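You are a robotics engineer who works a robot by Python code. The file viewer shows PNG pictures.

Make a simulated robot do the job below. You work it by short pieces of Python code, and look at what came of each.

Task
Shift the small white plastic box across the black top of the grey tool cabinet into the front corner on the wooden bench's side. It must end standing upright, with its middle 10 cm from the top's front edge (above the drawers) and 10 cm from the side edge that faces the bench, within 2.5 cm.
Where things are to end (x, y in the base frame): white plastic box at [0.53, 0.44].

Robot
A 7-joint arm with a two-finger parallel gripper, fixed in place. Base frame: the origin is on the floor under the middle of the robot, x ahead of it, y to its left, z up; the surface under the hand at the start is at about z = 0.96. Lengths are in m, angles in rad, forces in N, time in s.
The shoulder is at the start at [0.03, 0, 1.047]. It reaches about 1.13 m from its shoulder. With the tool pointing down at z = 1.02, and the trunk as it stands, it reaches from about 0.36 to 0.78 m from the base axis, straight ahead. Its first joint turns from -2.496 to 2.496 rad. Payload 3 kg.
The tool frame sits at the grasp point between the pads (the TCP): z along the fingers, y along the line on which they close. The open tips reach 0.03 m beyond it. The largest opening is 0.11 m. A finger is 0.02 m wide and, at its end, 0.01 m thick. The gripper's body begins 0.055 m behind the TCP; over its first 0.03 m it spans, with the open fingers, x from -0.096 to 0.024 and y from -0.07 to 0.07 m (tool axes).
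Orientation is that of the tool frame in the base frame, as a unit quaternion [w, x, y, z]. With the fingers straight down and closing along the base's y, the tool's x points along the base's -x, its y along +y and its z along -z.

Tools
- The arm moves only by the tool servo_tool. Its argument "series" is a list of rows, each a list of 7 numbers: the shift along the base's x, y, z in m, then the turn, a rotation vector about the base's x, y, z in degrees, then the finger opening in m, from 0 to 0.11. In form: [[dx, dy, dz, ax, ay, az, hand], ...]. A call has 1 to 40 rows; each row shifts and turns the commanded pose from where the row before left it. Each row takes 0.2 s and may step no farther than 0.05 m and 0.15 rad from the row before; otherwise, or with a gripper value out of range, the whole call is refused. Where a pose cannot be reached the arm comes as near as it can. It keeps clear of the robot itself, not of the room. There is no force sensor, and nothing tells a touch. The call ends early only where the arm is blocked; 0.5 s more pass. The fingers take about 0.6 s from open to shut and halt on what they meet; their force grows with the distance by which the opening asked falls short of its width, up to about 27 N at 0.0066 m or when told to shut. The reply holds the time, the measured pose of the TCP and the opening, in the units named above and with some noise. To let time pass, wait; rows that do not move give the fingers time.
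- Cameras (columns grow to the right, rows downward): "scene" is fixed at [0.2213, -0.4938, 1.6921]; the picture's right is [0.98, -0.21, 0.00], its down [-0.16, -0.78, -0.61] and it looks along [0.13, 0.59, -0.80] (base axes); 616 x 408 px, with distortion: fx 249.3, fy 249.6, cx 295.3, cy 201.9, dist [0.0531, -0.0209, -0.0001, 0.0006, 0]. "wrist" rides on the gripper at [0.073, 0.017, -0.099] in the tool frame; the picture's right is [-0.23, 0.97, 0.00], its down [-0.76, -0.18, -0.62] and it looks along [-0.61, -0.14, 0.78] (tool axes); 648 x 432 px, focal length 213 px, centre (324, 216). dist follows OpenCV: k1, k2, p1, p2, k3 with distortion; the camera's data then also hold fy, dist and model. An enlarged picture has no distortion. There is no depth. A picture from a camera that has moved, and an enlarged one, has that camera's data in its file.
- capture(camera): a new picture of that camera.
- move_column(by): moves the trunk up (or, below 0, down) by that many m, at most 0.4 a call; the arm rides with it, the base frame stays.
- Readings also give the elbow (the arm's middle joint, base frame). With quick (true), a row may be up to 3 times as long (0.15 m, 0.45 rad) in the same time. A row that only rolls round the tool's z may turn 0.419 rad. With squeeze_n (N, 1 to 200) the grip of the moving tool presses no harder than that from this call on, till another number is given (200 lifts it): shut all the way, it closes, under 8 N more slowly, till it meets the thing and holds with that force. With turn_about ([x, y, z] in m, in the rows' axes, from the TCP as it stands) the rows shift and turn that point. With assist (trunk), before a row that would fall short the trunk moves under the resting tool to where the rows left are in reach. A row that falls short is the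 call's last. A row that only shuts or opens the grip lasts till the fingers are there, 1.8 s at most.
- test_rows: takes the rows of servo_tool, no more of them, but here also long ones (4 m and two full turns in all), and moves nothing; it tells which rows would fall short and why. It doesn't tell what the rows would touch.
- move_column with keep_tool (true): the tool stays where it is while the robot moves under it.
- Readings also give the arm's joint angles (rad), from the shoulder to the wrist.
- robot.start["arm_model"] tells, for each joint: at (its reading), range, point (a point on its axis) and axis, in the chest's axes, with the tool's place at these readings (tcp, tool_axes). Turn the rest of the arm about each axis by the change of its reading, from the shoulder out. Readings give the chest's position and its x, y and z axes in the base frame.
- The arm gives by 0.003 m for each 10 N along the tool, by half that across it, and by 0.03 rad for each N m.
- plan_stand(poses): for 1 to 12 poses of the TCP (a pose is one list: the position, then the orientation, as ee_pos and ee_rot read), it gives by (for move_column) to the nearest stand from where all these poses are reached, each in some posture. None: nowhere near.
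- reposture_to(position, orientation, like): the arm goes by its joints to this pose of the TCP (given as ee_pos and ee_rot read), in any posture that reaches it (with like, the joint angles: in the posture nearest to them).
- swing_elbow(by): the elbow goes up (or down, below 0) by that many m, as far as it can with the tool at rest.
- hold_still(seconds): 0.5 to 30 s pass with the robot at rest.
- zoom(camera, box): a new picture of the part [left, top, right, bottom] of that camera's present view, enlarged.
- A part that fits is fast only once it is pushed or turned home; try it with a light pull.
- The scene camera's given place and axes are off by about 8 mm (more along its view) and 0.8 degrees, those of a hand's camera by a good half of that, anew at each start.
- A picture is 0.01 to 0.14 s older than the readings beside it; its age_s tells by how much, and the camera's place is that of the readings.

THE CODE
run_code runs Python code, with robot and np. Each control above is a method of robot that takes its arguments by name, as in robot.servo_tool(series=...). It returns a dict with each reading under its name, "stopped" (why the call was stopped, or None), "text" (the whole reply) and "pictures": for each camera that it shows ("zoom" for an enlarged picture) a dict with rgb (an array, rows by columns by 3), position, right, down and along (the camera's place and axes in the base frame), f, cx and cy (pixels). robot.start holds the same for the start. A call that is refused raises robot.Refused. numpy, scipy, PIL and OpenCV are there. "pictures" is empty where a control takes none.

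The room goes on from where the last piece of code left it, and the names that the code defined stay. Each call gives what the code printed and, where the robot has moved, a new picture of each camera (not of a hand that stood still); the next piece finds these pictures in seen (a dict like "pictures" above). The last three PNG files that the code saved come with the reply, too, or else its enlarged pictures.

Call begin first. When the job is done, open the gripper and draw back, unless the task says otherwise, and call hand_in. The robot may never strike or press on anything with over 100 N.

Request:
begin()

```text
The code runs in /workdir/runs/start0.
time_s: 0.0
ee_pos: [0.4999, 0.0595, 1.2234]
ee_rot: [-0.001, 0.0, 1.0, 0.0]
finger_gap: 0.1099
joint angles: [-0.07, 0.094, -0.054, 0.401, 0.11, 0.419, 0.066]
elbow: [0.2886, 0.0452, 1.5748]
trunk travel left (down, up): [-0.425, 0.065]
chest position: [0.0022, -0.0007, 1.1295]
chest axes: [[1.0, 0.0004, -0.0005], [-0.0004, 1.0, 0.0], [0.0005, 0.0, 1.0]]
at 0 s; pictures: scene, wrist
```

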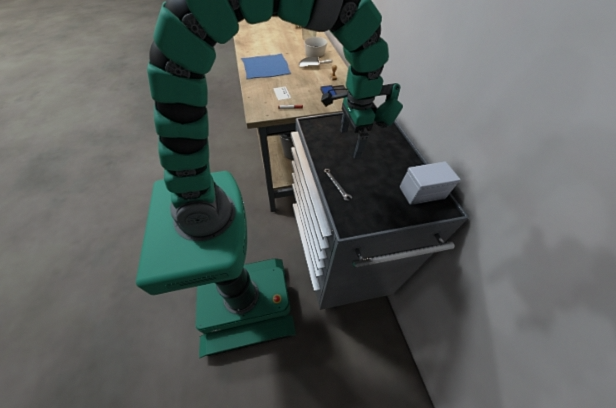

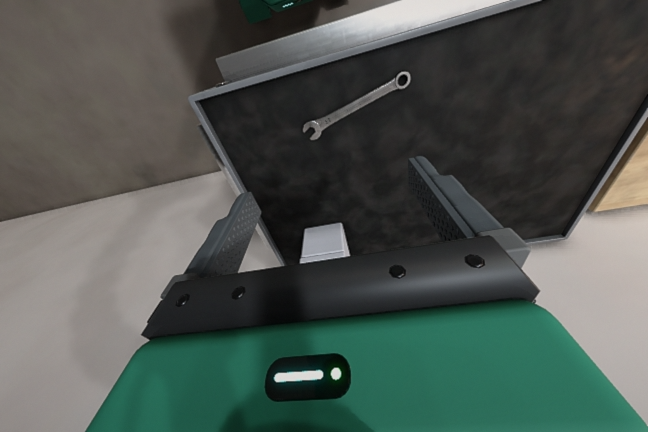

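```python
import json
print({k:(v if k not in('pictures',) else None) for k,v in robot.start.items()})
for c,p in robot.start['pictures'].items():
    print(c,{k:v for k,v in p.items() if k!='rgb'})
z=robot.zoom(camera='scene',box=[280,90,490,270])
print(z['text']); print({k:v for k,v in z['pictures']['zoom'].items() if k!='rgb'})
z2=robot.zoom(camera='scene',box=[390,150,474,215])
print({k:v for k,v in z2['pictures']['zoom'].items() if k!='rgb'})
```

```text
{'stopped': None, 'text': 'time_s: 0.0\nee_pos: [0.4999, 0.0595, 1.2234]\nee_rot: [-0.001, 0.0, 1.0, 0.0]\nfinger_gap: 0.1099\njoint angles: [-0.07, 0.094, -0.054, 0.401, 0.11, 0.419, 0.066]\nelbow: [0.2886, 0.0452, 1.5748]\ntrunk travel left (down, up): [-0.425, 0.065]\nchest position: [0.0022, -0.0007, 1.1295]\nchest axes: [[1.0, 0.0004, -0.0005], [-0.0004, 1.0, 0.0], [0.0005, 0.0, 1.0]]', 'time_s': 0.0, 'ee_pos': [0.4999, 0.0595, 1.2234], 'ee_rot': [-0.001, 0.0, 1.0, 0.0], 'finger_gap': 0.1099, 'joint angles': [-0.07, 0.094, -0.054, 0.401, 0.11, 0.419, 0.066], 'elbow': [0.2886, 0.0452, 1.5748], 'trunk travel left (down, up)': [-0.425, 0.065], 'chest position': [0.0022, -0.0007, 1.1295], 'chest axes': [[1.0, 0.0004, -0.0005], [-0.0004, 1.0, 0.0], [0.0005, 0.0, 1.0]], 'pictures': None, 'arm_model': {'at': [-0.07016, 0.09407, -0.05411, 0.40073, 0.10926, 0.41905, 0.06615], 'range': [[-2.46091, 2.46091], [-0.41888, 0.64577], [-0.62832, 0.62832], [-0.29671, 0.64577], [-2.86234, 2.86234], [-0.68068, 0.68068], [-3.00197, 3.00197]], 'point': [[0.0295, 0.0, -0.0835], [0.0496, 0.0014, 0.1439], [0.0892, 0.0081, 0.282], [0.2875, 0.0452, 0.4457], [0.3558, 0.0498, 0.4235], [0.4983, 0.0593, 0.2901], [0.4983, 0.0593, 0.2301]], 'axis': [[0.0005, 0.0, -1.0], [-0.2104, 2.9926, -0.0001], [1.9163, 0.1347, -0.5564], [-0.3988, 3.9584,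 -0.4151], [0.9491, 0.0633, -0.3086], [-0.1995, 2.9934, 0.0], [0.0001, 0.0, -1.0]], 'slides': [False, False, False, False, False, False, False], 'tcp': [0.4983, 0.0593, 0.0951], 'tool_axes': [[-1.0, -0.0004, -0.0001], [-0.0004, 1.0, 0.0], [0.0001, 0.0, -1.0]]}}
scene {'position': array([ 0.2213, -0.4938,  1.6921]), 'right': array([ 0.9785, -0.2064,  0.    ]), 'down': array([-0.1641, -0.7783, -0.606 ]), 'along': array([ 0.1251,  0.593 , -0.7955]), 'f': 249.3, 'cx': 295.3, 'cy': 201.9, 'fy': 249.6, 'dist': array([ 0.0531, -0.0209, -0.0001,  0.0006,  0.    ]), 'model': 'radial', 'age_s': 0.023}
wrist {'position': array([0.4273, 0.0761, 1.3217]), 'right': array([ 0.2264,  0.974 , -0.0013]), 'down': array([ 0.7629, -0.1765,  0.622 ]), 'along': array([ 0.6056, -0.1419, -0.783 ]), 'f': 212.9, 'cx': 324.0, 'cy': 216.0, 'age_s': 0.025}
2.30 times; it has an f, cx and cy of its own
{'position': array([ 0.2213, -0.4938,  1.6921]), 'right': array([ 0.9785, -0.2064,  0.    ]), 'down': array([-0.1641, -0.7783, -0.606 ]), 'along': array([ 0.1251,  0.593 , -0.7955]), 'f': 573.7, 'cx': 107.1, 'cy': 254.6, 'age_s': 0.023}
{'position': array([ 0.2213, -0.4938,  1.6921]), 'right': array([ 0.9785, -0.2064,  0.    ]), 'down': array([-0.1641, -0.7783, -0.606 ]), 'along': array([ 0.1251,  0.593 , -0.7955]), 'f': 1592.1, 'cx': -549.6, 'cy': 327.6, 'age_s': 0.023}
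at 0 s; pictures: 002_zoom.png, 003_zoom.png
```

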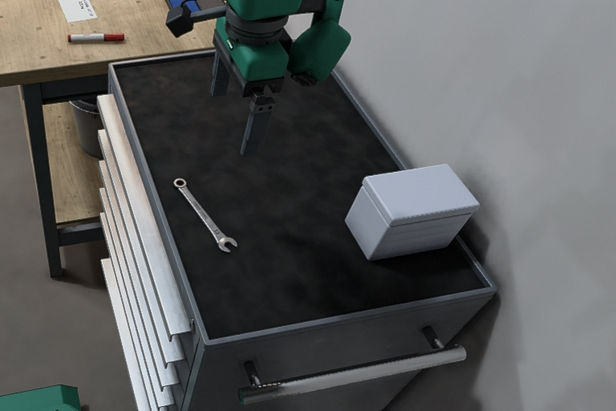

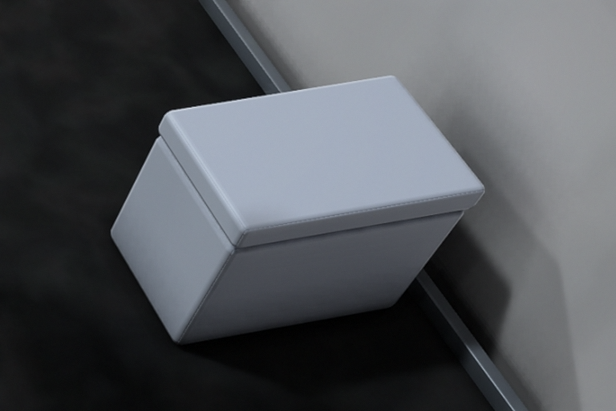

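```python
def ray(p,u,v):
    if 'dist' in p:
        import cv2
        K=np.array([[p['f'],0,p['cx']],[0,p.get('fy',p['f']),p['cy']],[0,0,1]])
        x,y=cv2.undistortPoints(np.array([[[u,v]]],float),K,np.array(p['dist']))[0,0]
    else:
        x=(u-p['cx'])/p['f'];y=(v-p['cy'])/p['f']
    d=np.array(p['along'])+x*np.array(p['right'])+y*np.array(p['down'])
    return np.array(p['position']),d/np.linalg.norm(d)
def onz(p,u,v,z):
    o,d=ray(p,u,v); return o+d*(z-o[2])/d[2]
def proj(p,P):
    r=np.array(P)-p['position']; zz=r@p['along']
    x=r@p['right']/zz;y=r@p['down']/zz
    if 'dist' in p:
        k1,k2,p1,p2,k3=p['dist']; r2=x*x+y*y; s=1+k1*r2+k2*r2*r2+k3*r2**3
        x,y=x*s+2*p1*x*y+p2*(r2+2*x*x),y*s+p1*(r2+2*y*y)+2*p2*x*y
    return np.array([p['cx']+p['f']*x,p['cy']+p.get('fy',p['f'])*y])
np.set_printoptions(precision=4,suppress=True)
A=z['pictures']['zoom'];B=z2['pictures']['zoom']
for n,uv in dict(FL=(110,63),FR=(206,345),BR=(496,290),wr1=(180,184),wr2=(228,245)).items(): print(n,onz(A,*uv,0.96))
for n,uv in dict(a=(110,234),b=(177,345),c=(393,306)).items(): print(n,onz(B,*uv,0.96))
for h in (1.04,1.05,1.06,1.07,1.08):
    print(h,[onz(B,*uv,h) for uv in [(163,112),(241,232),(485,188),(394,75)]])
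W=robot.start['pictures']['wrist']
for n,uv in dict(FR=(190,96),BL=(566,238),wr1=(403,79),wr2=(312,130),b1=(304,228),b2=(341,223)).items(): print(n,onz(W,*uv,0.96))
```

```text
FL [0.4495 0.5577 0.96  ]
FR [ 0.4414 -0.1366  0.96  ]
BR [ 0.9054 -0.1378  0.96  ]
wr1 [0.4951 0.179  0.96  ]
wr2 [0.5327 0.0306 0.96  ]
a [0.7417 0.0392 0.96  ]
b [ 0.7414 -0.0463  0.96  ]
c [ 0.8784 -0.0462  0.96  ]
1.04 [array([0.7563, 0.0601, 1.04  ]), array([ 0.7546, -0.0323,  1.04  ]), array([ 0.9024, -0.0308,  1.04  ]), array([0.903 , 0.0602, 1.04  ])]
1.05 [array([0.7481, 0.0516, 1.05  ]), array([ 0.7465, -0.0394,  1.05  ]), array([ 0.8919, -0.0379,  1.05  ]), array([0.8925, 0.0517, 1.05  ])]
1.06 [array([0.7399, 0.0431, 1.06  ]), array([ 0.7383, -0.0464,  1.06  ]), array([ 0.8815, -0.045 ,  1.06  ]), array([0.8821, 0.0432, 1.06  ])]
1.07 [array([0.7317, 0.0346, 1.07  ]), array([ 0.7301, -0.0535,  1.07  ]), array([ 0.871 , -0.0521,  1.07  ]), array([0.8716, 0.0347, 1.07  ])]
1.08 [array([0.7235, 0.0261, 1.08  ]), array([ 0.7219, -0.0606,  1.08  ]), array([ 0.8606, -0.0592,  1.08  ]), array([0.8612, 0.0262, 1.08  ])]
FR [ 0.4379 -0.1332  0.96  ]
BL [0.9003 0.5517 0.96  ]
wr1 [0.488  0.1779 0.96  ]
wr2 [0.5269 0.0322 0.96  ]
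b1 [ 0.7307 -0.0416  0.96  ]
b2 [0.735  0.0429 0.96  ]
at 0 s; pictures: none, as the robot has not moved
```

```python
from scipy.spatial.transform import Rotation as R
def q2R(q): return R.from_quat([q[1],q[2],q[3],q[0]])
def R2q(r): x,y,z_,w=r.as_quat(); return [float(w),float(x),float(y),float(z_)]
R0=q2R([0,0,1,0])
for lean in (0,10,20,30):
    r=R.from_rotvec([0,-np.radians(lean),0])*R0
    print(lean,r.apply([0,0,1]))
    for x in (0.79,0.81):
        ps=[[x,0,1.02]+R2q(r),[x,0,1.12]+R2q(r),[0.53,0.44,1.02]+R2q(r),[0.53,0.44,1.12]+R2q(r)]
        print(x,robot.plan_stand(poses=ps)['text'])
        t=robot.test_rows(series=[[x-0.5,-0.06,-0.1,0,-lean,0,0.11],[0,0,-0.1,0,0,0,0.11],[-0.1,0.3,0,0,0,0,0.11],[0.53-x+0.1,0.14,0,0,0,0,0.11],[0,0,0.12,0,0,0,0.11]])
        print('   ',t['text'])
```

```text
0 [ 0.  0. -1.]
0.79 by: None
    would fall short: row 1 (row 1: joint 6 at its end (1 is at the shoulder); short by 0.012 m and 0.0 rad; another posture of the arm reaches the last pose; with assist the robot looks for a place from which the rows are in reach)
0.81 by: None
    would fall short: row 1, 2 (row 1: joint 6 at its end (1 is at the shoulder); short by 0.035 m and 0.0 rad; another posture of the arm reaches the last pose; with assist the robot looks for a place from which the rows are in reach)
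10 [ 0.1736  0.     -0.9848]
0.79 by: 0.0
    every row is in reach
0.81 by: 0.0
    every row is in reach
20 [ 0.342   0.     -0.9397]
0.79 by: 0.0
    every row is in reach
0.81 by: 0.0
    every row is in reach
30 [ 0.5    0.    -0.866]
0.79 by: 0.0
    every row is in reach
0.81 by: 0.0
    every row is in reach
at 0 s; pictures: scene, wrist
```

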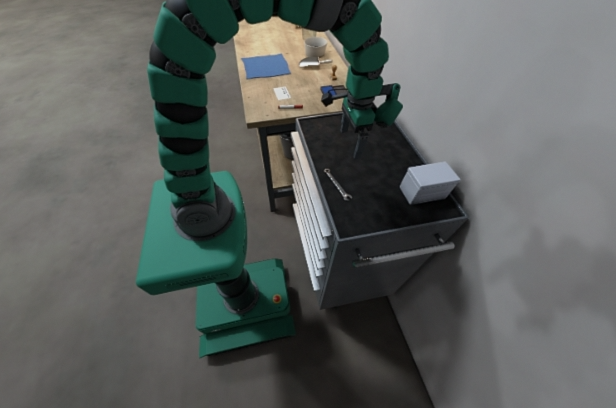

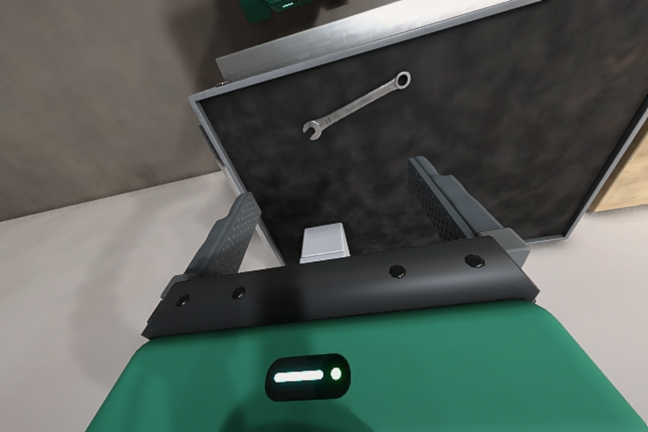

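```python
cmd={'p':np.array([0.5,0.06,1.2234]),'r':R0,'g':0.11}
last=robot.start
def rows_to(p,r,g,step=0.025,astep=0.08):
    dp=np.array(p)-cmd['p']; rv=(r*cmd['r'].inv()).as_rotvec()
    n=max(1,int(np.ceil(max(np.linalg.norm(dp)/step,np.linalg.norm(rv)/astep))))
    return [[*map(float,dp/n),*map(float,np.degrees(rv)/n),float(g)] for _ in range(n)]
def go(p,r=None,g=None,step=0.025,astep=0.08,**kw):
    global last
    r=cmd['r'] if r is None else r; g=cmd['g'] if g is None else g
    rows=rows_to(p,r,g,step,astep)
    for i in range(0,len(rows),40):
        last=robot.servo_tool(series=rows[i:i+40],**kw)
        if last['stopped']: break
    cmd.update(p=np.array(p,float),r=r,g=g)
    print('stopped:',last['stopped'],'pos',last['ee_pos'],'rot',last['ee_rot'],'gap',last['finger_gap'],'err',np.array(last['ee_pos'])-p, 'j',last['joint angles'])
    return last
RL=R.from_rotvec([0,-np.radians(13),0])*R0
go([0.70,0.0,1.20],RL)
print(last['text'])
```

```text
stopped: None pos [0.6959, -0.0002, 1.202] rot [0.111, -0.001, 0.994, 0.001] gap 0.1099 err [-0.0041 -0.0002  0.002 ] j [0.028, 0.232, -0.019, 0.253, 0.033, 0.403, -0.01]
time_s: 3.0
ee_pos: [0.6959, -0.0002, 1.202]
ee_rot: [0.111, -0.001, 0.994, 0.001]
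finger_gap: 0.1099
joint angles: [0.028, 0.232, -0.019, 0.253, 0.033, 0.403, -0.01]
elbow: [0.4133, 0.0011, 1.5093]
joints allow a turn about the tool's z of: [2.967, -2.967]
trunk travel left (down, up): [-0.425, 0.065]
chest position: [0.0024, -0.0007, 1.1295]
chest axes: [[1.0, 0.0003, -0.0006], [-0.0003, 1.0, 0.0], [0.0006, 0.0, 1.0]]
at 3 s; pictures: scene, wrist
```

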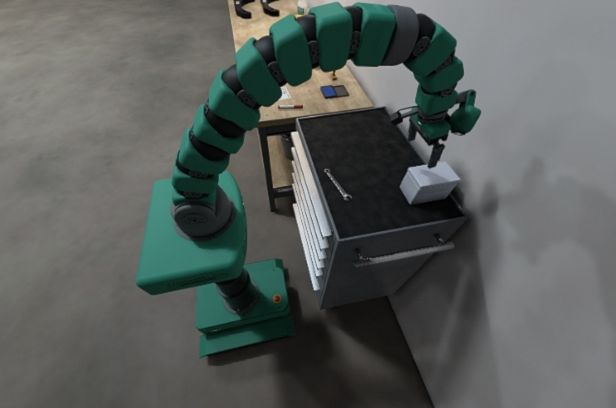

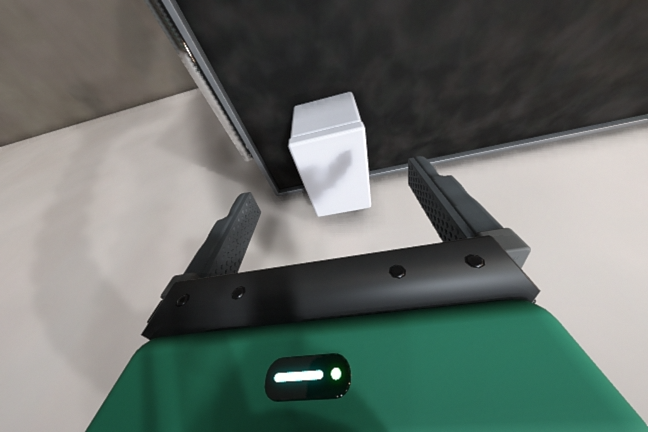

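```python
C=robot.zoom(camera='wrist',box=[230,80,440,225])['pictures']['zoom']
D=robot.zoom(camera='scene',box=[340,60,540,230])['pictures']['zoom']
E=robot.zoom(camera='scene',box=[280,80,400,160])['pictures']['zoom']
for p in (C,D,E): print({k:v for k,v in p.items() if k!='rgb'},p['rgb'].shape)
```

```text
{'position': array([0.6032, 0.0156, 1.2815]), 'right': array([0.2194, 0.9743, 0.0509]), 'down': array([ 0.6047, -0.1768,  0.7766]), 'along': array([ 0.7656, -0.1395, -0.628 ]), 'f': 634.4, 'cx': 291.2, 'cy': 405.2, 'age_s': 0.017} (432, 648, 3)
{'position': array([ 0.2213, -0.4938,  1.6921]), 'right': array([ 0.9785, -0.2064,  0.    ]), 'down': array([-0.1641, -0.7783, -0.606 ]), 'along': array([ 0.1251,  0.593 , -0.7955]), 'f': 611.4, 'cx': -36.6, 'cy': 342.0, 'age_s': 0.015} (411, 616, 3)
{'position': array([ 0.2213, -0.4938,  1.6921]), 'right': array([ 0.9785, -0.2064,  0.    ]), 'down': array([-0.1641, -0.7783, -0.606 ]), 'along': array([ 0.1251,  0.593 , -0.7955]), 'f': 1291.2, 'cx': 79.2, 'cy': 624.1, 'age_s': 0.015} (411, 616, 3)
at 3 s; pictures: 023_zoom.png, 024_zoom.png, 025_zoom.png
```

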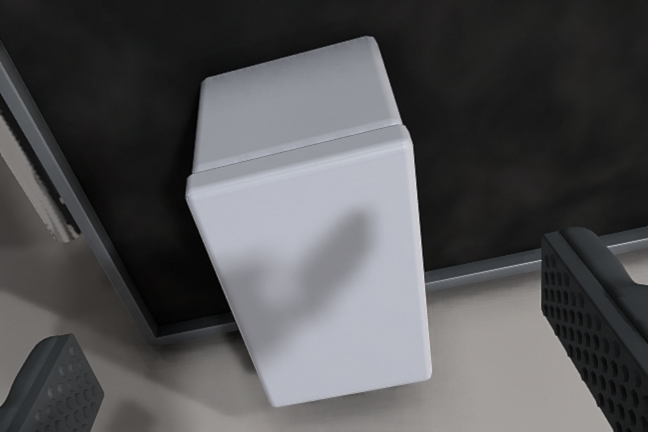

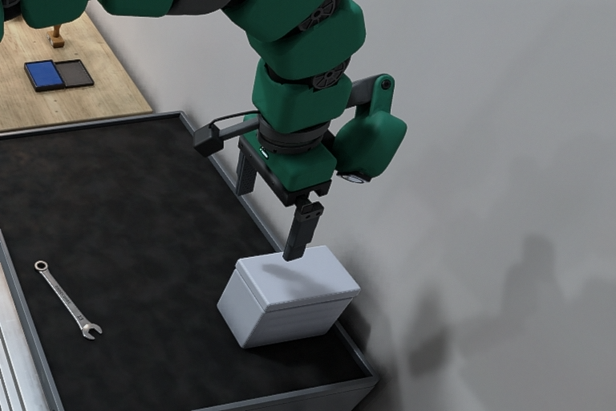

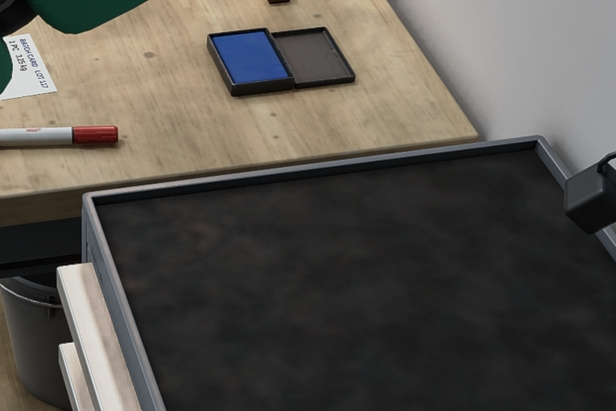

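```python
def tri(*obs):
    M=np.zeros((3,3));b=np.zeros(3);rs=[]
    for p,u,v in obs:
        o,d=ray(p,u,v);N=np.eye(3)-np.outer(d,d);M+=N;b+=N@o;rs.append((o,N))
    X=np.linalg.solve(M,b);return X,[round(float(np.linalg.norm(N@(X-o))),4) for o,N in rs]
print('top FL',tri((B,163,112),(C,411,140)))
print('top FR',tri((B,241,232),(C,187,192)))
print('top BR',tri((B,485,188),(C,274,407)))
print('top BL',tri((B,394,75),(C,432,378)))
print('bot FL',tri((B,110,234),(C,373,35)))
print('bot FR',tri((B,177,345),(C,203,79)))
print('rim BR',tri((A,496,290),(C,153,345)))
for uv in [(411,140),(187,192),(274,407),(432,378)]: print(onz(C,*uv,1.06))
for uv in [(373,35),(203,79)]: print(onz(C,*uv,0.96))
for uv in [(84,194),(543,136)]: print('rim',onz(E,*uv,0.972))
print('rim FR',onz(A,204,345,0.972))
print('bench back corner',onz(E,479,138,0.9),onz(E,479,138,0.85))
# pod: intersect with plane y=0
for uv in [(407,125),(392,80),(365,180),(340,175),(395,155)]:
    o,d=ray(D,*uv); 
    for y in (0,-0.03):
        X=o+d*(y-o[1])/d[1]; print(uv,y,X,q2R(last['ee_rot']).inv().apply(X-last['ee_pos']))
F=robot.zoom(camera='scene',box=[255,70,325,116])['pictures']['zoom']
G=robot.zoom(camera='scene',box=[316,200,616,408])['pictures']['zoom']
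```

```text
top FL (array([0.7365, 0.0428, 1.06  ]), [0.0028, 0.0028])
top FR (array([ 0.7373, -0.0451,  1.0575]), [0.0024, 0.0024])
top BR (array([ 0.881 , -0.0444,  1.0565]), [0.0029, 0.0029])
top BL (array([0.884 , 0.0459, 1.054 ]), [0.0031, 0.0031])
bot FL (array([0.7393, 0.0412, 0.9581]), [0.0034, 0.0034])
bot FR (array([ 0.7402, -0.0437,  0.9561]), [0.0035, 0.0035])
rim BR (array([ 0.9054, -0.1371,  0.9576]), [0.0016, 0.0016])
[0.7334 0.0434 1.06  ]
[ 0.7331 -0.0437  1.06  ]
[ 0.8721 -0.0432  1.06  ]
[0.8719 0.0443 1.06  ]
[0.7351 0.0423 0.96  ]
[ 0.735  -0.0416  0.96  ]
rim [0.4438 0.5391 0.972 ]
rim [0.906  0.5399 0.972 ]
rim FR [ 0.4351 -0.1418  0.972 ]
bench back corner [0.9052 0.6539 0.9   ] [0.9484 0.7264 0.85  ]
(407, 125) 0 [0.8344 0.     1.2937] [-0.1553  0.0001 -0.0589]
(407, 125) -0.03 [ 0.7971 -0.03    1.3179] [-0.1243 -0.0298 -0.0908]
(392, 80) 0 [0.778  0.     1.3537] [-0.1135  0.0003 -0.1298]
(392, 80) -0.03 [ 0.7441 -0.03    1.3742] [-0.085  -0.0296 -0.1574]
(365, 180) 0 [0.825  0.     1.2197] [-0.1298 -0.0001  0.0112]
(365, 180) -0.03 [ 0.7883 -0.03    1.2484] [-0.1003 -0.0299 -0.0249]
(340, 175) 0 [0.7837 0.     1.2336] [-0.0926  0.0001 -0.0114]
(340, 175) -0.03 [ 0.7495 -0.03    1.2614] [-0.0653 -0.0298 -0.0462]
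(395, 155) 0 [0.8453 0.     1.2525] [-0.1568 -0.     -0.0163]
(395, 155) -0.03 [ 0.8074 -0.03    1.2792] [-0.1257 -0.0299 -0.0508]
at 3 s; pictures: 026_zoom.png, 027_zoom.png
```

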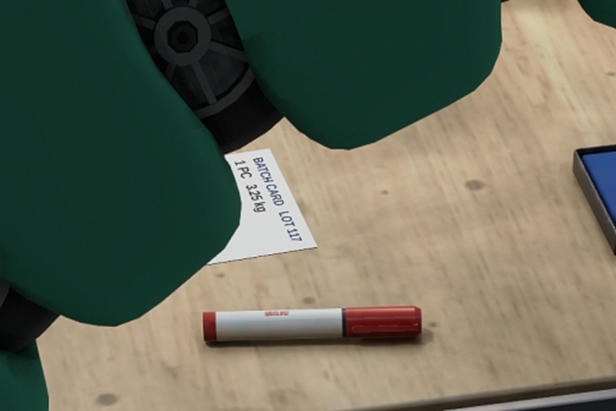

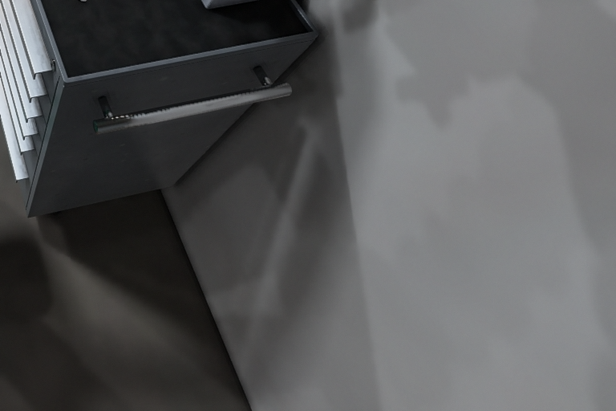

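```python
print('wall base',onz(G,162,192,0),onz(G,251,410,0))
def intool(p,pos,rot):
    r=q2R(rot).inv();q=dict(p)
    q['position']=r.apply(p['position']-np.array(pos))
    for k in('right','down','along'): q[k]=r.apply(p[k])
    return q
At=intool(A,robot.start['ee_pos'],robot.start['ee_rot']);Dt=intool(D,last['ee_pos'],last['ee_rot'])
print('lens',tri((At,303,78),(Dt,353,177)))
print('pod outer',tri((At,350,38),(Dt,407,125)))
print('near tip',tri((At,245,154),(Dt,291,259)))
print('cam',tri((At,180,22),(Dt,207,140)))
from PIL import Image,ImageDraw
H=robot.zoom(camera='scene',box=[385,75,505,175])['pictures']['zoom']
im=Image.fromarray(H['rgb']).resize((H['rgb'].shape[1]*2,H['rgb'].shape[0]*2));d=ImageDraw.Draw(im)
Ht=intool(H,last['ee_pos'],last['ee_rot'])
import itertools
def drawbox(d,p,lo,hi,col,s=2):
    cs=list(itertools.product(*zip(lo,hi)))
    for a,b in itertools.combinations(cs,2):
        if sum(x!=y for x,y in zip(a,b))==1: d.line([tuple(proj(p,a)*s),tuple(proj(p,b)*s)],fill=col)
drawbox(d,Ht,(-0.096,-0.07,-0.085),(0.024,0.07,-0.055),'yellow')
drawbox(d,Ht,(-0.01,-0.065,-0.055),(0.01,-0.055,0.03),'red')
im.save('ov.png')
```

```text
wall base [ 0.9183 -0.1232 -0.    ] [ 0.9101 -0.6937  0.    ]
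lens (array([-0.0462, -0.0682, -0.0814]), [0.0005, 0.0005])
pod outer (array([-0.0986, -0.0532, -0.1151]), [0.0014, 0.0014])
near tip (array([ 0.0082, -0.0827,  0.0076]), [0.0014, 0.0014])
cam (array([ 0.0746,  0.0154, -0.1146]), [0.0007, 0.0007])
at 3 s; pictures: ov.png
```

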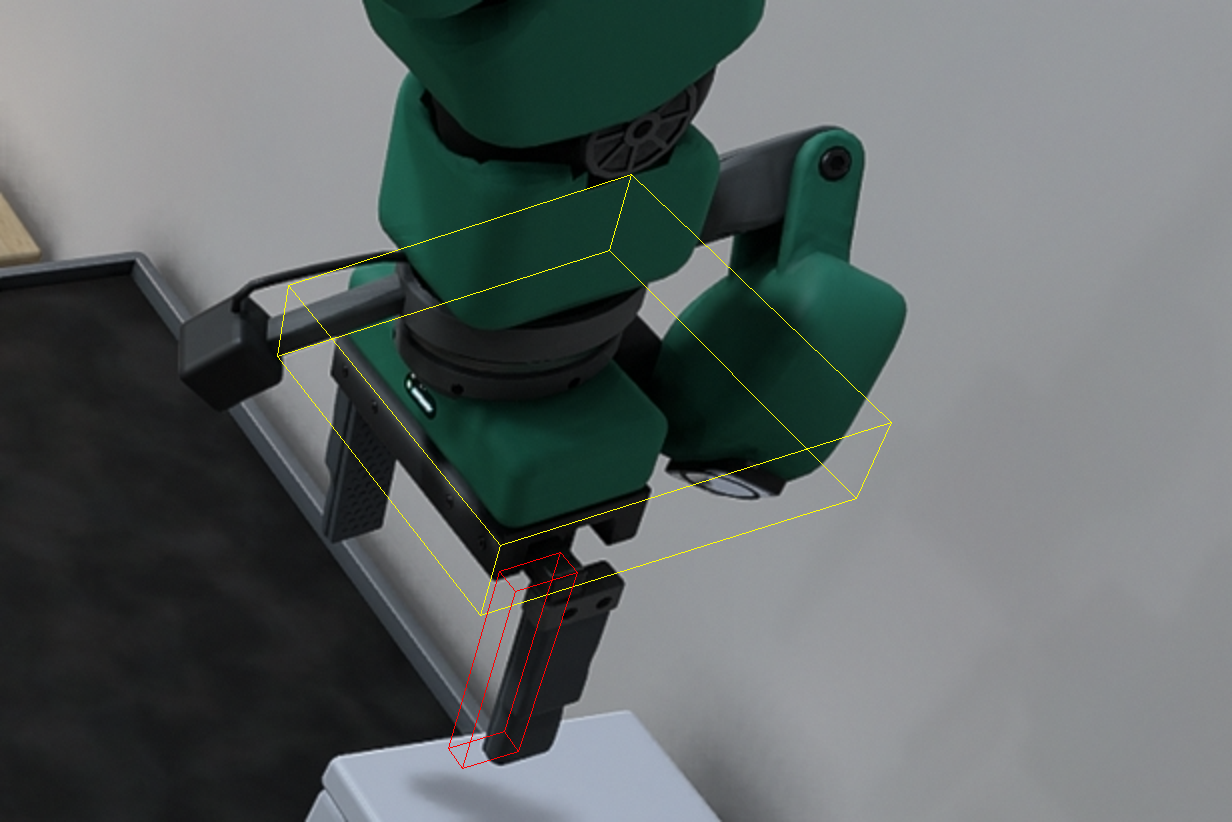

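```python
RL=R.from_rotvec([0,-np.radians(23),0])*R0
rows=rows_to([0.775,0,1.11],RL,0.11)+[[0.025,0,-0.082,0,0,0,0.11],[-0.1,0.28,0.003,0,0,0,0.11],[-0.175,0.16,0,0,0,0,0.11],[-0.03,0,0.14,0,0,0,0.11]]
print(robot.test_rows(series=rows)['text'])
go([0.775,0.0,1.11],RL,step=0.02)
C2=robot.zoom(camera='wrist',box=[170,50,500,270])['pictures']['zoom']
D2=robot.zoom(camera='scene',box=[370,100,520,220])['pictures']['zoom']
```

```text
every row is in reach
stopped: None pos [0.7746, 0.0006, 1.1111] rot [0.198, -0.003, 0.98, 0.0] gap 0.1099 err [-0.0004  0.0006  0.0011] j [0.028, 0.295, -0.023, 0.253, 0.031, 0.281, -0.007]
at 5 s; pictures: scene, wrist, 031_zoom.png, 032_zoom.png
```

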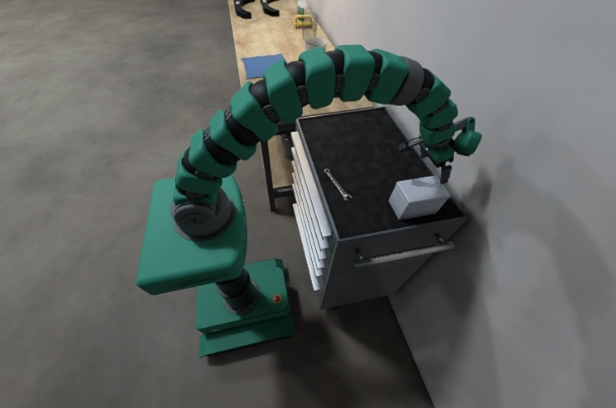

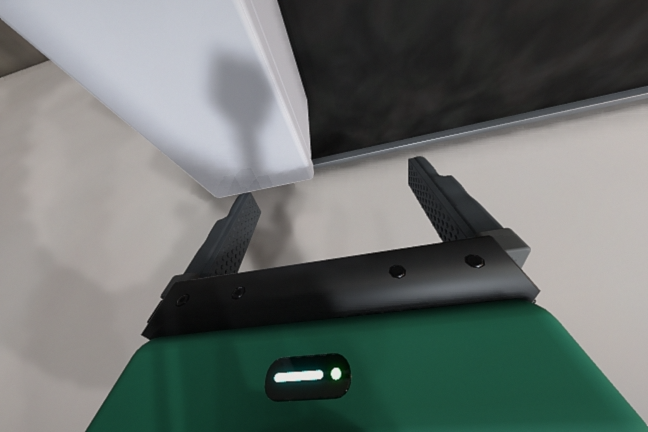

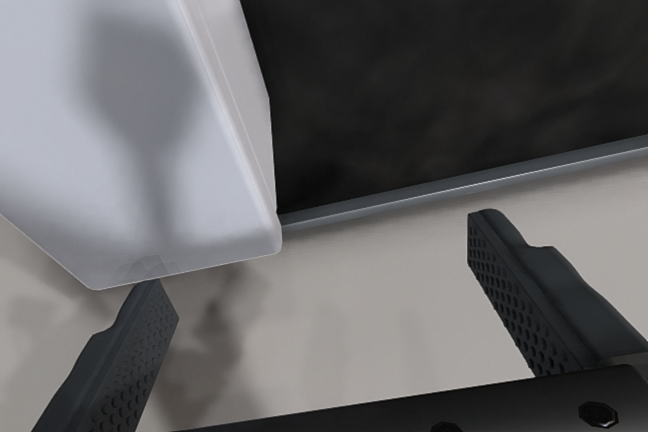

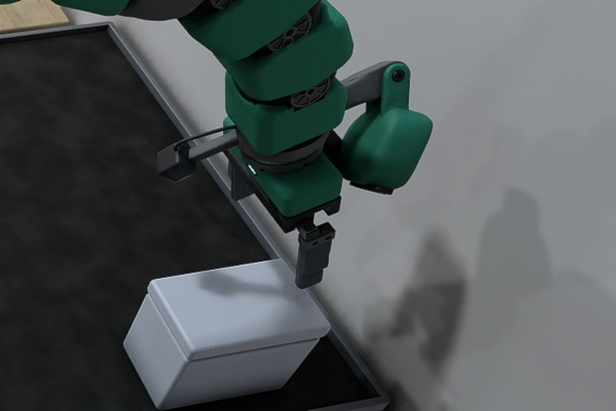

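```python
for uv in [(148,282),(190,350),(332,325),(282,259)]: print('top',onz(D2,*uv,1.06))
for uv in [(122,345),(158,410),(281,388)]: print('bot',onz(D2,*uv,0.96))
for uv in [(92,290),(282,250)]: print('wrist top back',onz(C2,*uv,1.058))
s1=robot.capture(camera='scene')['pictures']['scene']
h=robot.hold_still(seconds=3); print(h['text'])
s2=robot.capture(camera='scene')['pictures']['scene']
df=np.abs(s1['rgb'].astype(int)-s2['rgb']).max(2); print(df.max(),(df>40).sum())
B3=robot.zoom(camera='scene',box=[375,160,470,230])['pictures']['zoom']
```

```text
top [ 0.6681 -0.0127  1.06  ]
top [ 0.6688 -0.098   1.06  ]
top [ 0.8133 -0.0984  1.06  ]
top [ 0.8126 -0.0118  1.06  ]
bot [ 0.6717 -0.0143  0.96  ]
bot [ 0.672  -0.0989  0.96  ]
bot [ 0.8081 -0.1001  0.96  ]
wrist top back [ 0.8068 -0.1008  1.058 ]
wrist top back [ 0.8061 -0.0111  1.058 ]
time_s: 8.3
ee_pos: [0.7743, 0.0007, 1.1113]
ee_rot: [0.199, -0.003, 0.98, 0.0]
finger_gap: 0.1099
joint angles: [0.028, 0.295, -0.023, 0.255, 0.031, 0.279, -0.007]
elbow: [0.4672, 0.0034, 1.4363]
trunk travel left (down, up): [-0.425, 0.065]
chest position: [0.0025, -0.0007, 1.1295]
chest axes: [[1.0, 0.0001, -0.0007], [-0.0001, 1.0, 0.0], [0.0007, 0.0, 1.0]]
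55 2
at 8 s; pictures: scene, wrist, 037_zoom.png
```

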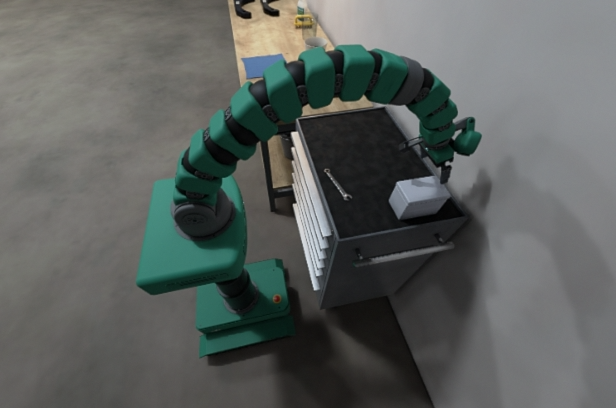

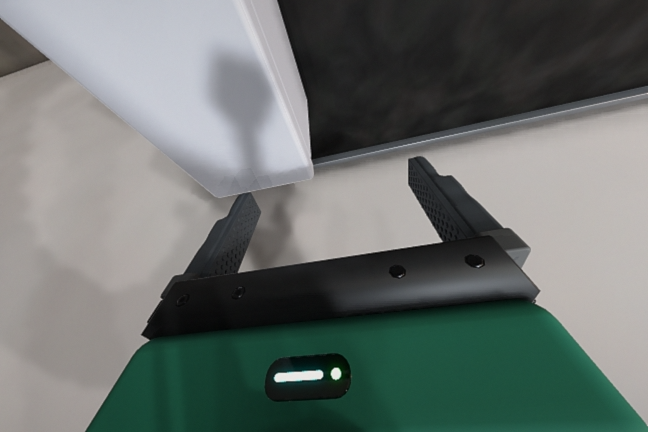

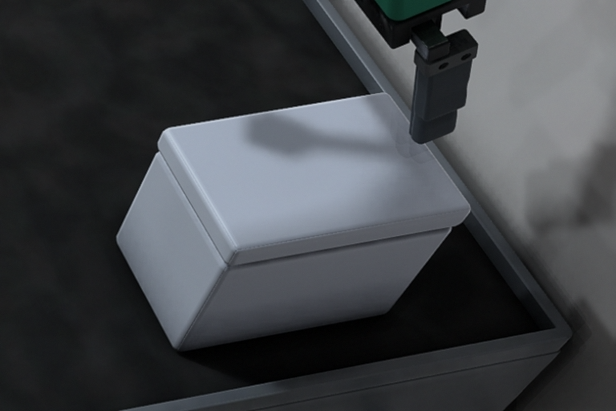

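```python
go([0.755,0.0,1.135],step=0.02)
go([0.70,-0.056,1.135],step=0.02)
C3=robot.zoom(camera='wrist',box=[170,30,500,250])['pictures']['zoom']
B4=robot.zoom(camera='scene',box=[375,160,470,230])['pictures']['zoom']
```

```text
stopped: None pos [0.7546, -0.0012, 1.1358] rot [0.2, -0.003, 0.98, 0.0] gap 0.1099 err [-0.0004 -0.0012  0.0008] j [0.026, 0.267, -0.019, 0.276, 0.033, 0.279, -0.014]
stopped: None pos [0.6995, -0.0584, 1.1355] rot [0.2, -0.003, 0.98, 0.0] gap 0.1099 err [-0.0005 -0.0024  0.0005] j [0.072, 0.216, 0.03, 0.349, -0.003, 0.232, -0.12]
at 10 s; pictures: scene, wrist, 041_zoom.png, 042_zoom.png
```

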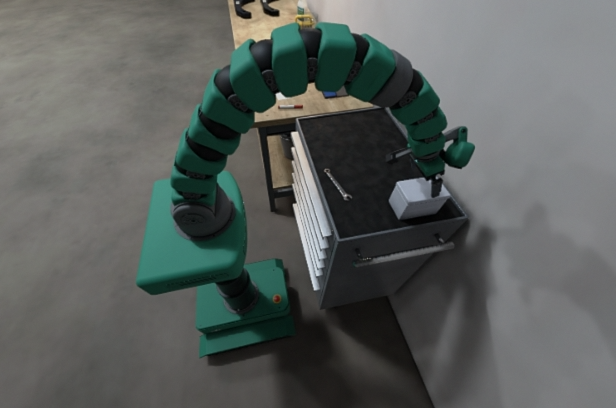

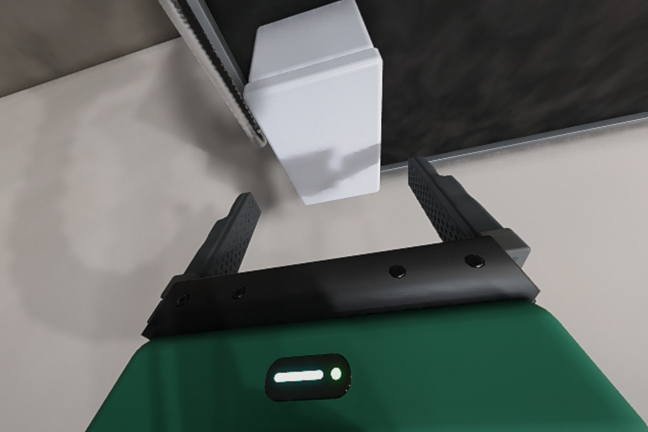

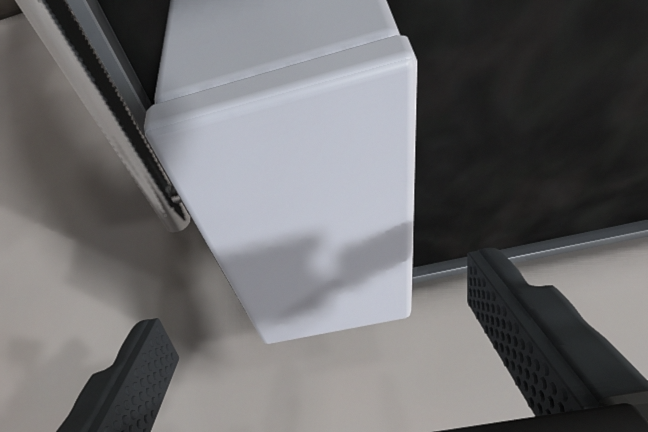

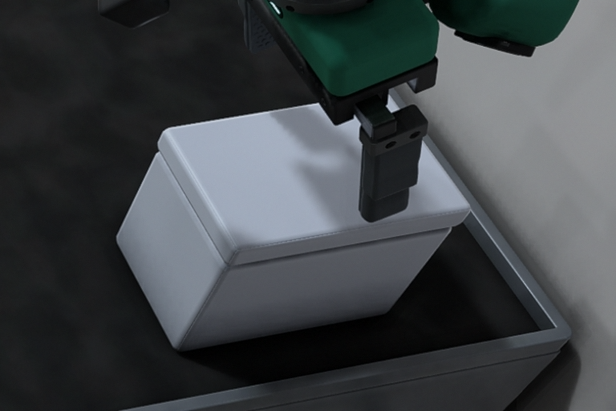

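```python
for h in (1.055,1.058,1.061):
    P=np.array([onz(C3,*uv,h) for uv in [(416,54),(144,131),(266,344),(412,316)]]); print(h,P.tolist().__repr__()[:0],P,P.mean(0))
print(tri((C3,266,344),(C2,92,290)),tri((C3,412,316),(C2,282,250)))
go([0.718,-0.055,1.09],step=0.015)
C4=robot.zoom(camera='wrist',box=[170,30,500,250])['pictures']['zoom']
```

```text
1.055  [[ 0.6679 -0.0095  1.055 ]
 [ 0.6687 -0.1003  1.055 ]
 [ 0.8122 -0.0991  1.055 ]
 [ 0.8118 -0.0075  1.055 ]] [ 0.7401 -0.0541  1.055 ]
1.058  [[ 0.6663 -0.0102  1.058 ]
 [ 0.6671 -0.0991  1.058 ]
 [ 0.8076 -0.0979  1.058 ]
 [ 0.8072 -0.0083  1.058 ]] [ 0.7371 -0.0539  1.058 ]
1.061  [[ 0.6648 -0.0109  1.061 ]
 [ 0.6655 -0.0979  1.061 ]
 [ 0.803  -0.0967  1.061 ]
 [ 0.8026 -0.009   1.061 ]] [ 0.734  -0.0536  1.061 ]
(array([ 0.8016, -0.0964,  1.0621]), [0.0002, 0.0002]) (array([ 0.7995, -0.0096,  1.0633]), [0.0003, 0.0003])
stopped: None pos [0.7164, -0.0564, 1.0922] rot [0.197, -0.003, 0.98, 0.0] gap 0.1099 err [-0.0016 -0.0014  0.0022] j [0.065, 0.248, 0.031, 0.342, 0.0, 0.209, -0.12]
at 12 s; pictures: scene, wrist, 045_zoom.png
```

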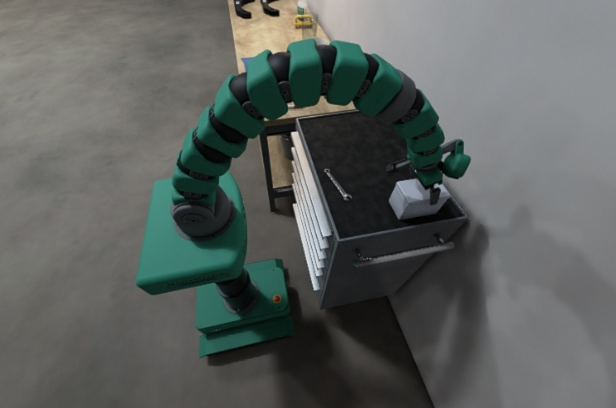

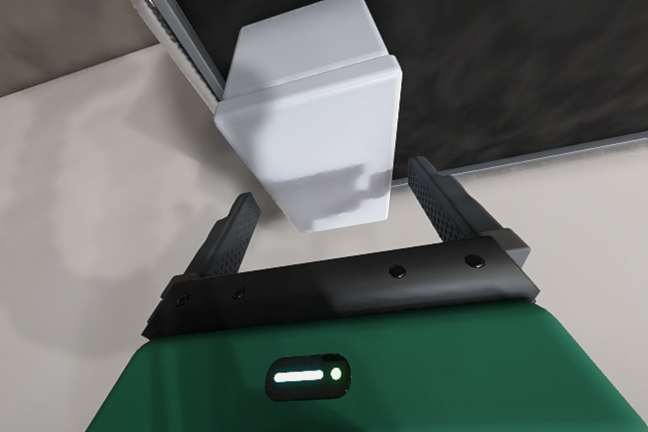

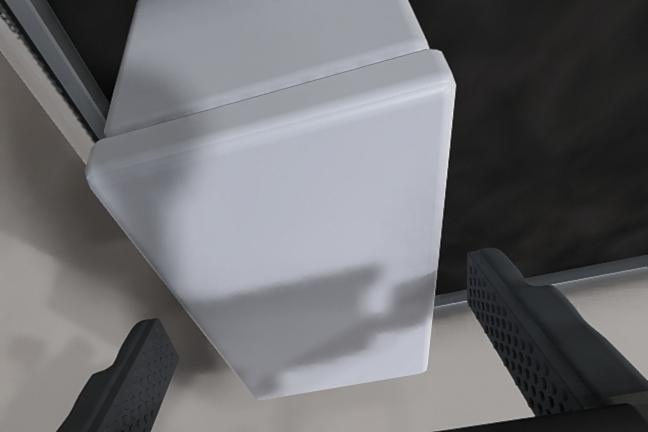

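```python
Ct=intool(C4,last['ee_pos'],last['ee_rot'])
T=np.array([onz(Ct,*uv,0.03) for uv in [(158,320),(179,358),(468,252),(468,303)]]);print(T,T.mean(0))
P=np.array([onz(C4,*uv,1.06) for uv in [(455,78),(85,176),(258,400),(427,372)]]); print(P,P.mean(0))
for a,b in zip([(416,54),(144,131),(266,344),(412,316)],[(455,78),(85,176),(258,400),(427,372)]): print(tri((C3,*a),(C4,*b)))
yc=P.mean(0)[1]-T.mean(0)[1]; print('yc',yc)
if abs(yc+0.055)<0.005:
    go([0.733,yc+0.001,1.032],step=0.01)
    B5=robot.zoom(camera='scene',box=[375,150,485,230])['pictures']['zoom']
```

```text
[[ 0.0053 -0.0537  0.03  ]
 [-0.0126 -0.0533  0.03  ]
 [ 0.0065  0.0548  0.03  ]
 [-0.0128  0.055   0.03  ]] [-0.0034  0.0007  0.03  ]
[[ 0.6672 -0.0111  1.06  ]
 [ 0.6675 -0.0992  1.06  ]
 [ 0.8081 -0.0985  1.06  ]
 [ 0.8086 -0.0096  1.06  ]] [ 0.7379 -0.0546  1.06  ]
(array([ 0.6632, -0.0124,  1.0654]), [0.0008, 0.0008])
(array([ 0.6639, -0.0961,  1.0652]), [0.0005, 0.0005])
(array([ 0.7942, -0.0945,  1.0667]), [0.0, 0.0])
(array([ 0.7923, -0.0115,  1.0677]), [0.0008, 0.0008])
yc -0.05532086328753873
stopped: None pos [0.7314, -0.0566, 1.0335] rot [0.197, -0.003, 0.98, 0.0] gap 0.1099 err [-0.0016 -0.0023  0.0015] j [0.058, 0.286, 0.035, 0.337, 0.002, 0.178, -0.127]
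at 13 s; pictures: scene, wrist, 048_zoom.png
```

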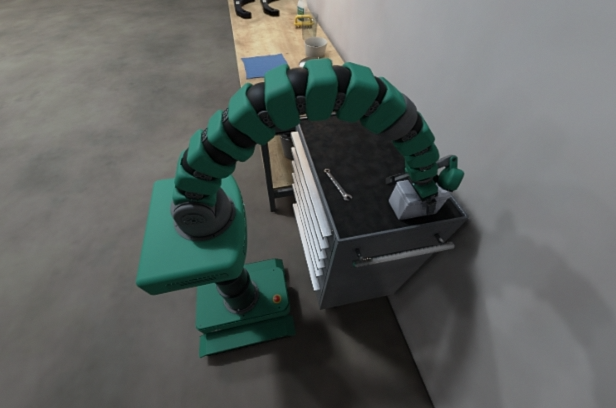

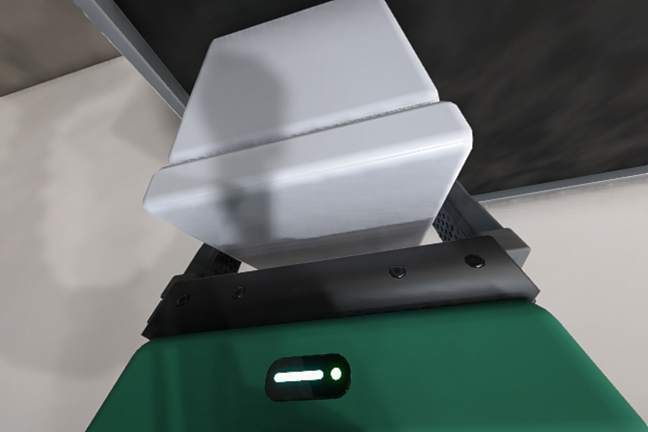

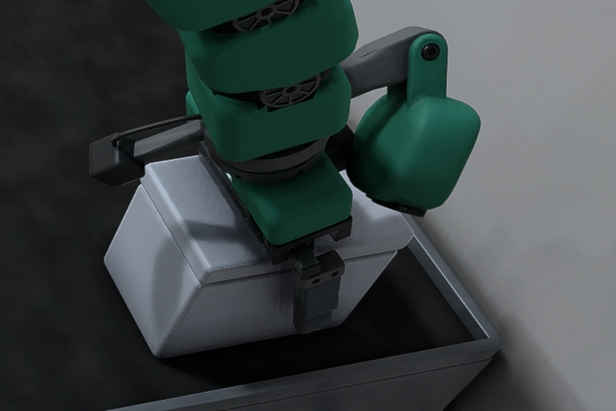

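```python
last=robot.servo_tool(series=[[0,0,0,0,0,0,0.0],[0,0,0,0,0,0,0.0],[0,0,0,0,0,0,0.0]],squeeze_n=18); cmd['g']=0.0
print(last['text'])
B6=robot.zoom(camera='scene',box=[375,150,485,230])['pictures']['zoom']
Wg=robot.capture(camera='wrist')['pictures']['wrist']; grasp=dict(last)
```

```text
time_s: 15.3
ee_pos: [0.7316, -0.055, 1.034]
ee_rot: [0.196, -0.001, 0.981, 0.0]
finger_gap: 0.09
joint angles: [0.059, 0.286, 0.033, 0.337, 0.002, 0.18, -0.12]
elbow: [0.4594, -0.0441, 1.4072]
joints allow a turn about the tool's z of: [3.316, -2.967]
trunk travel left (down, up): [-0.425, 0.065]
chest position: [0.0025, -0.0007, 1.1295]
chest axes: [[1.0, -0.0001, -0.0007], [0.0001, 1.0, 0.0], [0.0007, 0.0, 1.0]]
at 15 s; pictures: scene, wrist, 051_zoom.png
```

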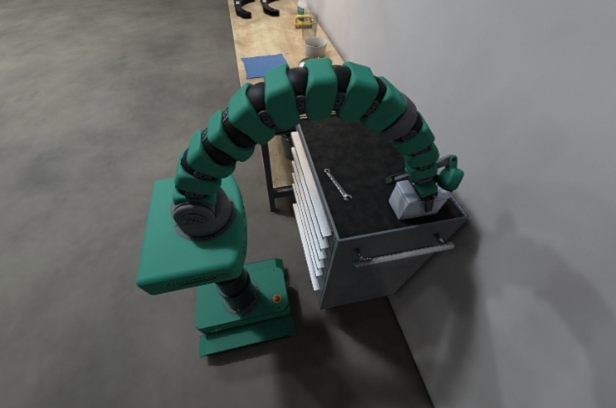

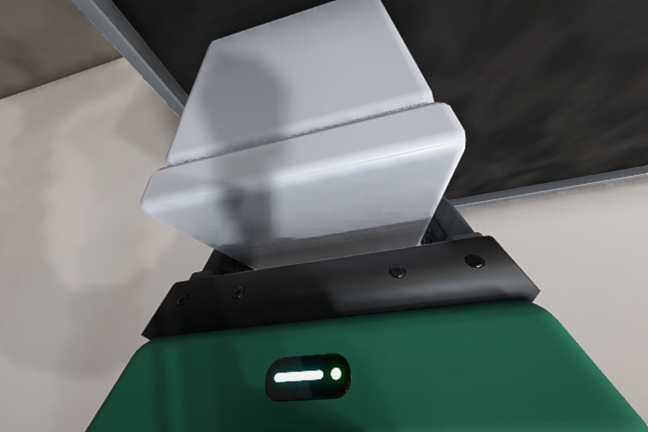

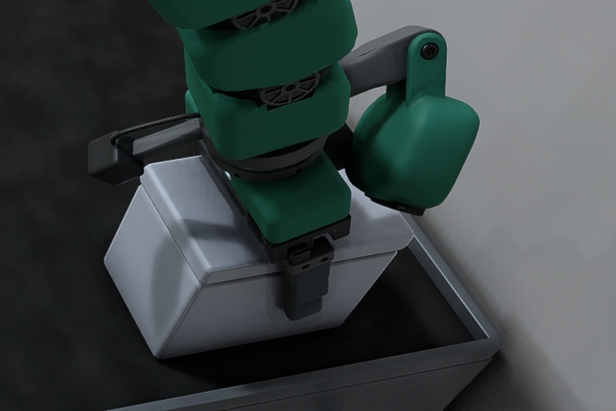

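```python
p=cmd['p'].copy()
print(robot.test_rows(series=[[0,0,0.004,0,0,0,0],[0,0.08,0,0,0,0,0],[-0.05,0.27,0,0,0,0,0],[-0.155,0.145,0,0,0,0,0],[-0.02,0,0.14,0,0,0,0.11]])['text'])
go(p+[0,0,0.004],step=0.002)
go(p+[0,0.08,0.004],step=0.01)
B7=robot.zoom(camera='scene',box=[360,130,480,220])['pictures']['zoom']
```

```text
every row is in reach
stopped: None pos [0.7336, -0.0549, 1.0367] rot [0.196, -0.001, 0.981, 0.0] gap 0.09 err [ 0.0006 -0.0006  0.0007] j [0.058, 0.286, 0.031, 0.335, 0.003, 0.183, -0.117]
stopped: None pos [0.7319, 0.0243, 1.0364] rot [0.196, -0.001, 0.981, 0.0] gap 0.09 err [-0.0011 -0.0014  0.0004] j [0.003, 0.283, -0.044, 0.339, 0.052, 0.18, 0.031]
at 18 s; pictures: scene, wrist, 057_zoom.png
```

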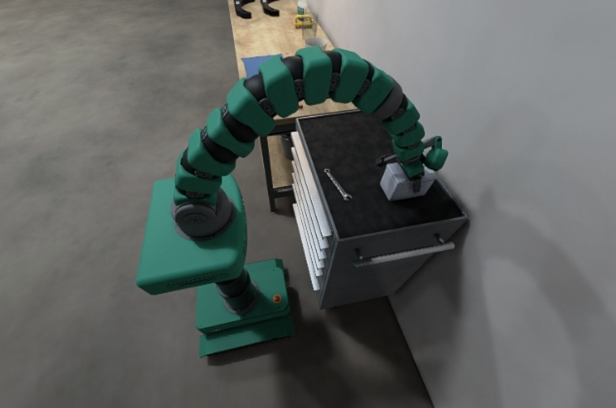

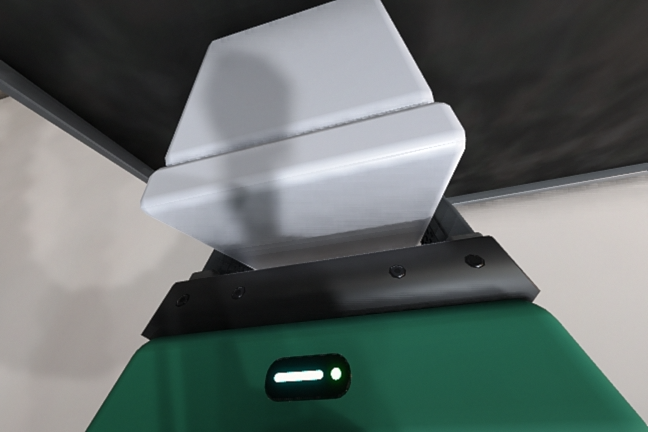

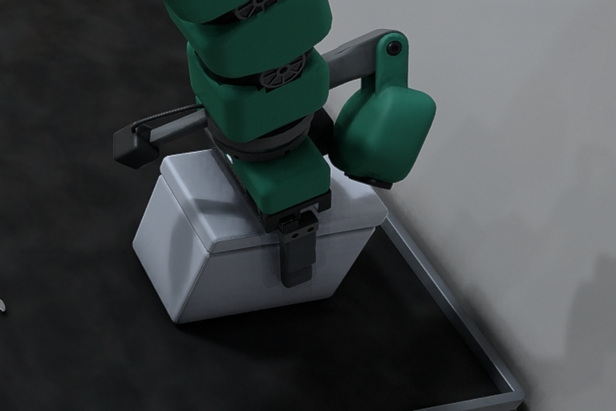

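```python
zc=cmd['p'][2]
go([0.68,0.29,zc],step=0.0125)
go([0.60,0.38,zc],step=0.0125)
B8=robot.zoom(camera='scene',box=[280,80,430,210])['pictures']['zoom']
```

```text
stopped: None pos [0.68, 0.2892, 1.0366] rot [0.196, -0.001, 0.981, 0.0] gap 0.09 err [ 0.     -0.0008  0.0006] j [-0.143, 0.295, -0.297, 0.286, 0.176, 0.236, 0.565]
stopped: None pos [0.5979, 0.3789, 1.038] rot [0.196, -0.001, 0.981, 0.0] gap 0.09 err [-0.0021 -0.0011  0.002 ] j [-0.264, 0.272, -0.375, 0.3, 0.26, 0.244, 0.747]
at 26 s; pictures: scene, wrist, 061_zoom.png
```

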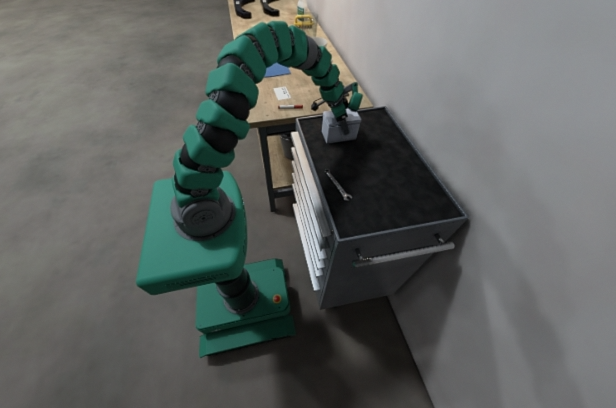

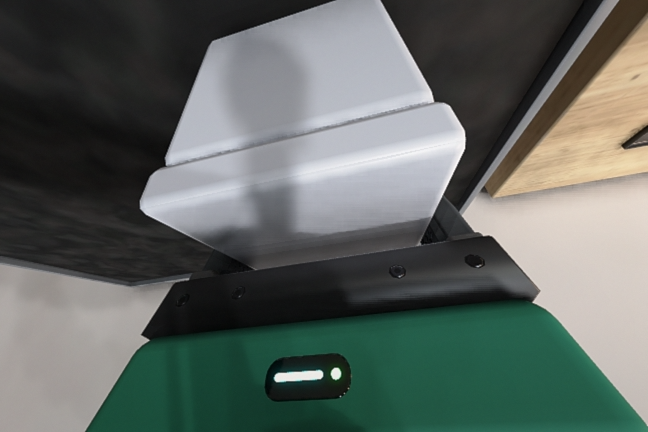

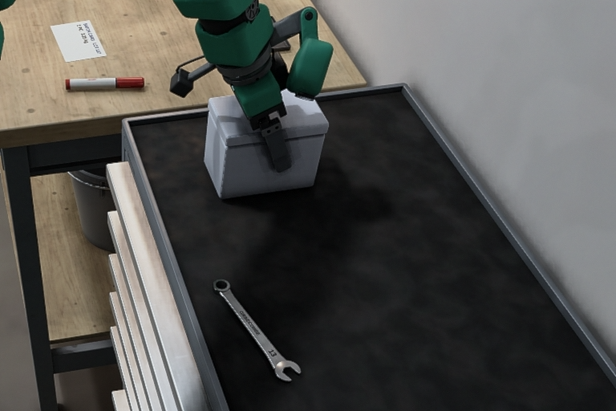

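```python
go([0.531,0.441,zc],step=0.01)
dz=grasp['ee_pos'][2]-0.001-last['ee_pos'][2]; print(dz)
go(cmd['p']+[0,0,dz],step=0.002)
B9=robot.zoom(camera='scene',box=[280,85,370,155])['pictures']['zoom']
```

```text
stopped: None pos [0.5289, 0.4381, 1.0371] rot [0.196, -0.001, 0.981, -0.001] gap 0.09 err [-0.0021 -0.0029  0.0011] j [-0.353, 0.258, -0.435, 0.3, 0.323, 0.26, 0.887]
-0.0040999999999997705
stopped: None pos [0.5309, 0.4388, 1.0336] rot [0.196, -0.001, 0.981, -0.001] gap 0.09 err [-0.0001 -0.0022  0.0017] j [-0.349, 0.26, -0.436, 0.298, 0.319, 0.26, 0.892]
at 29 s; pictures: scene, wrist, 065_zoom.png
```

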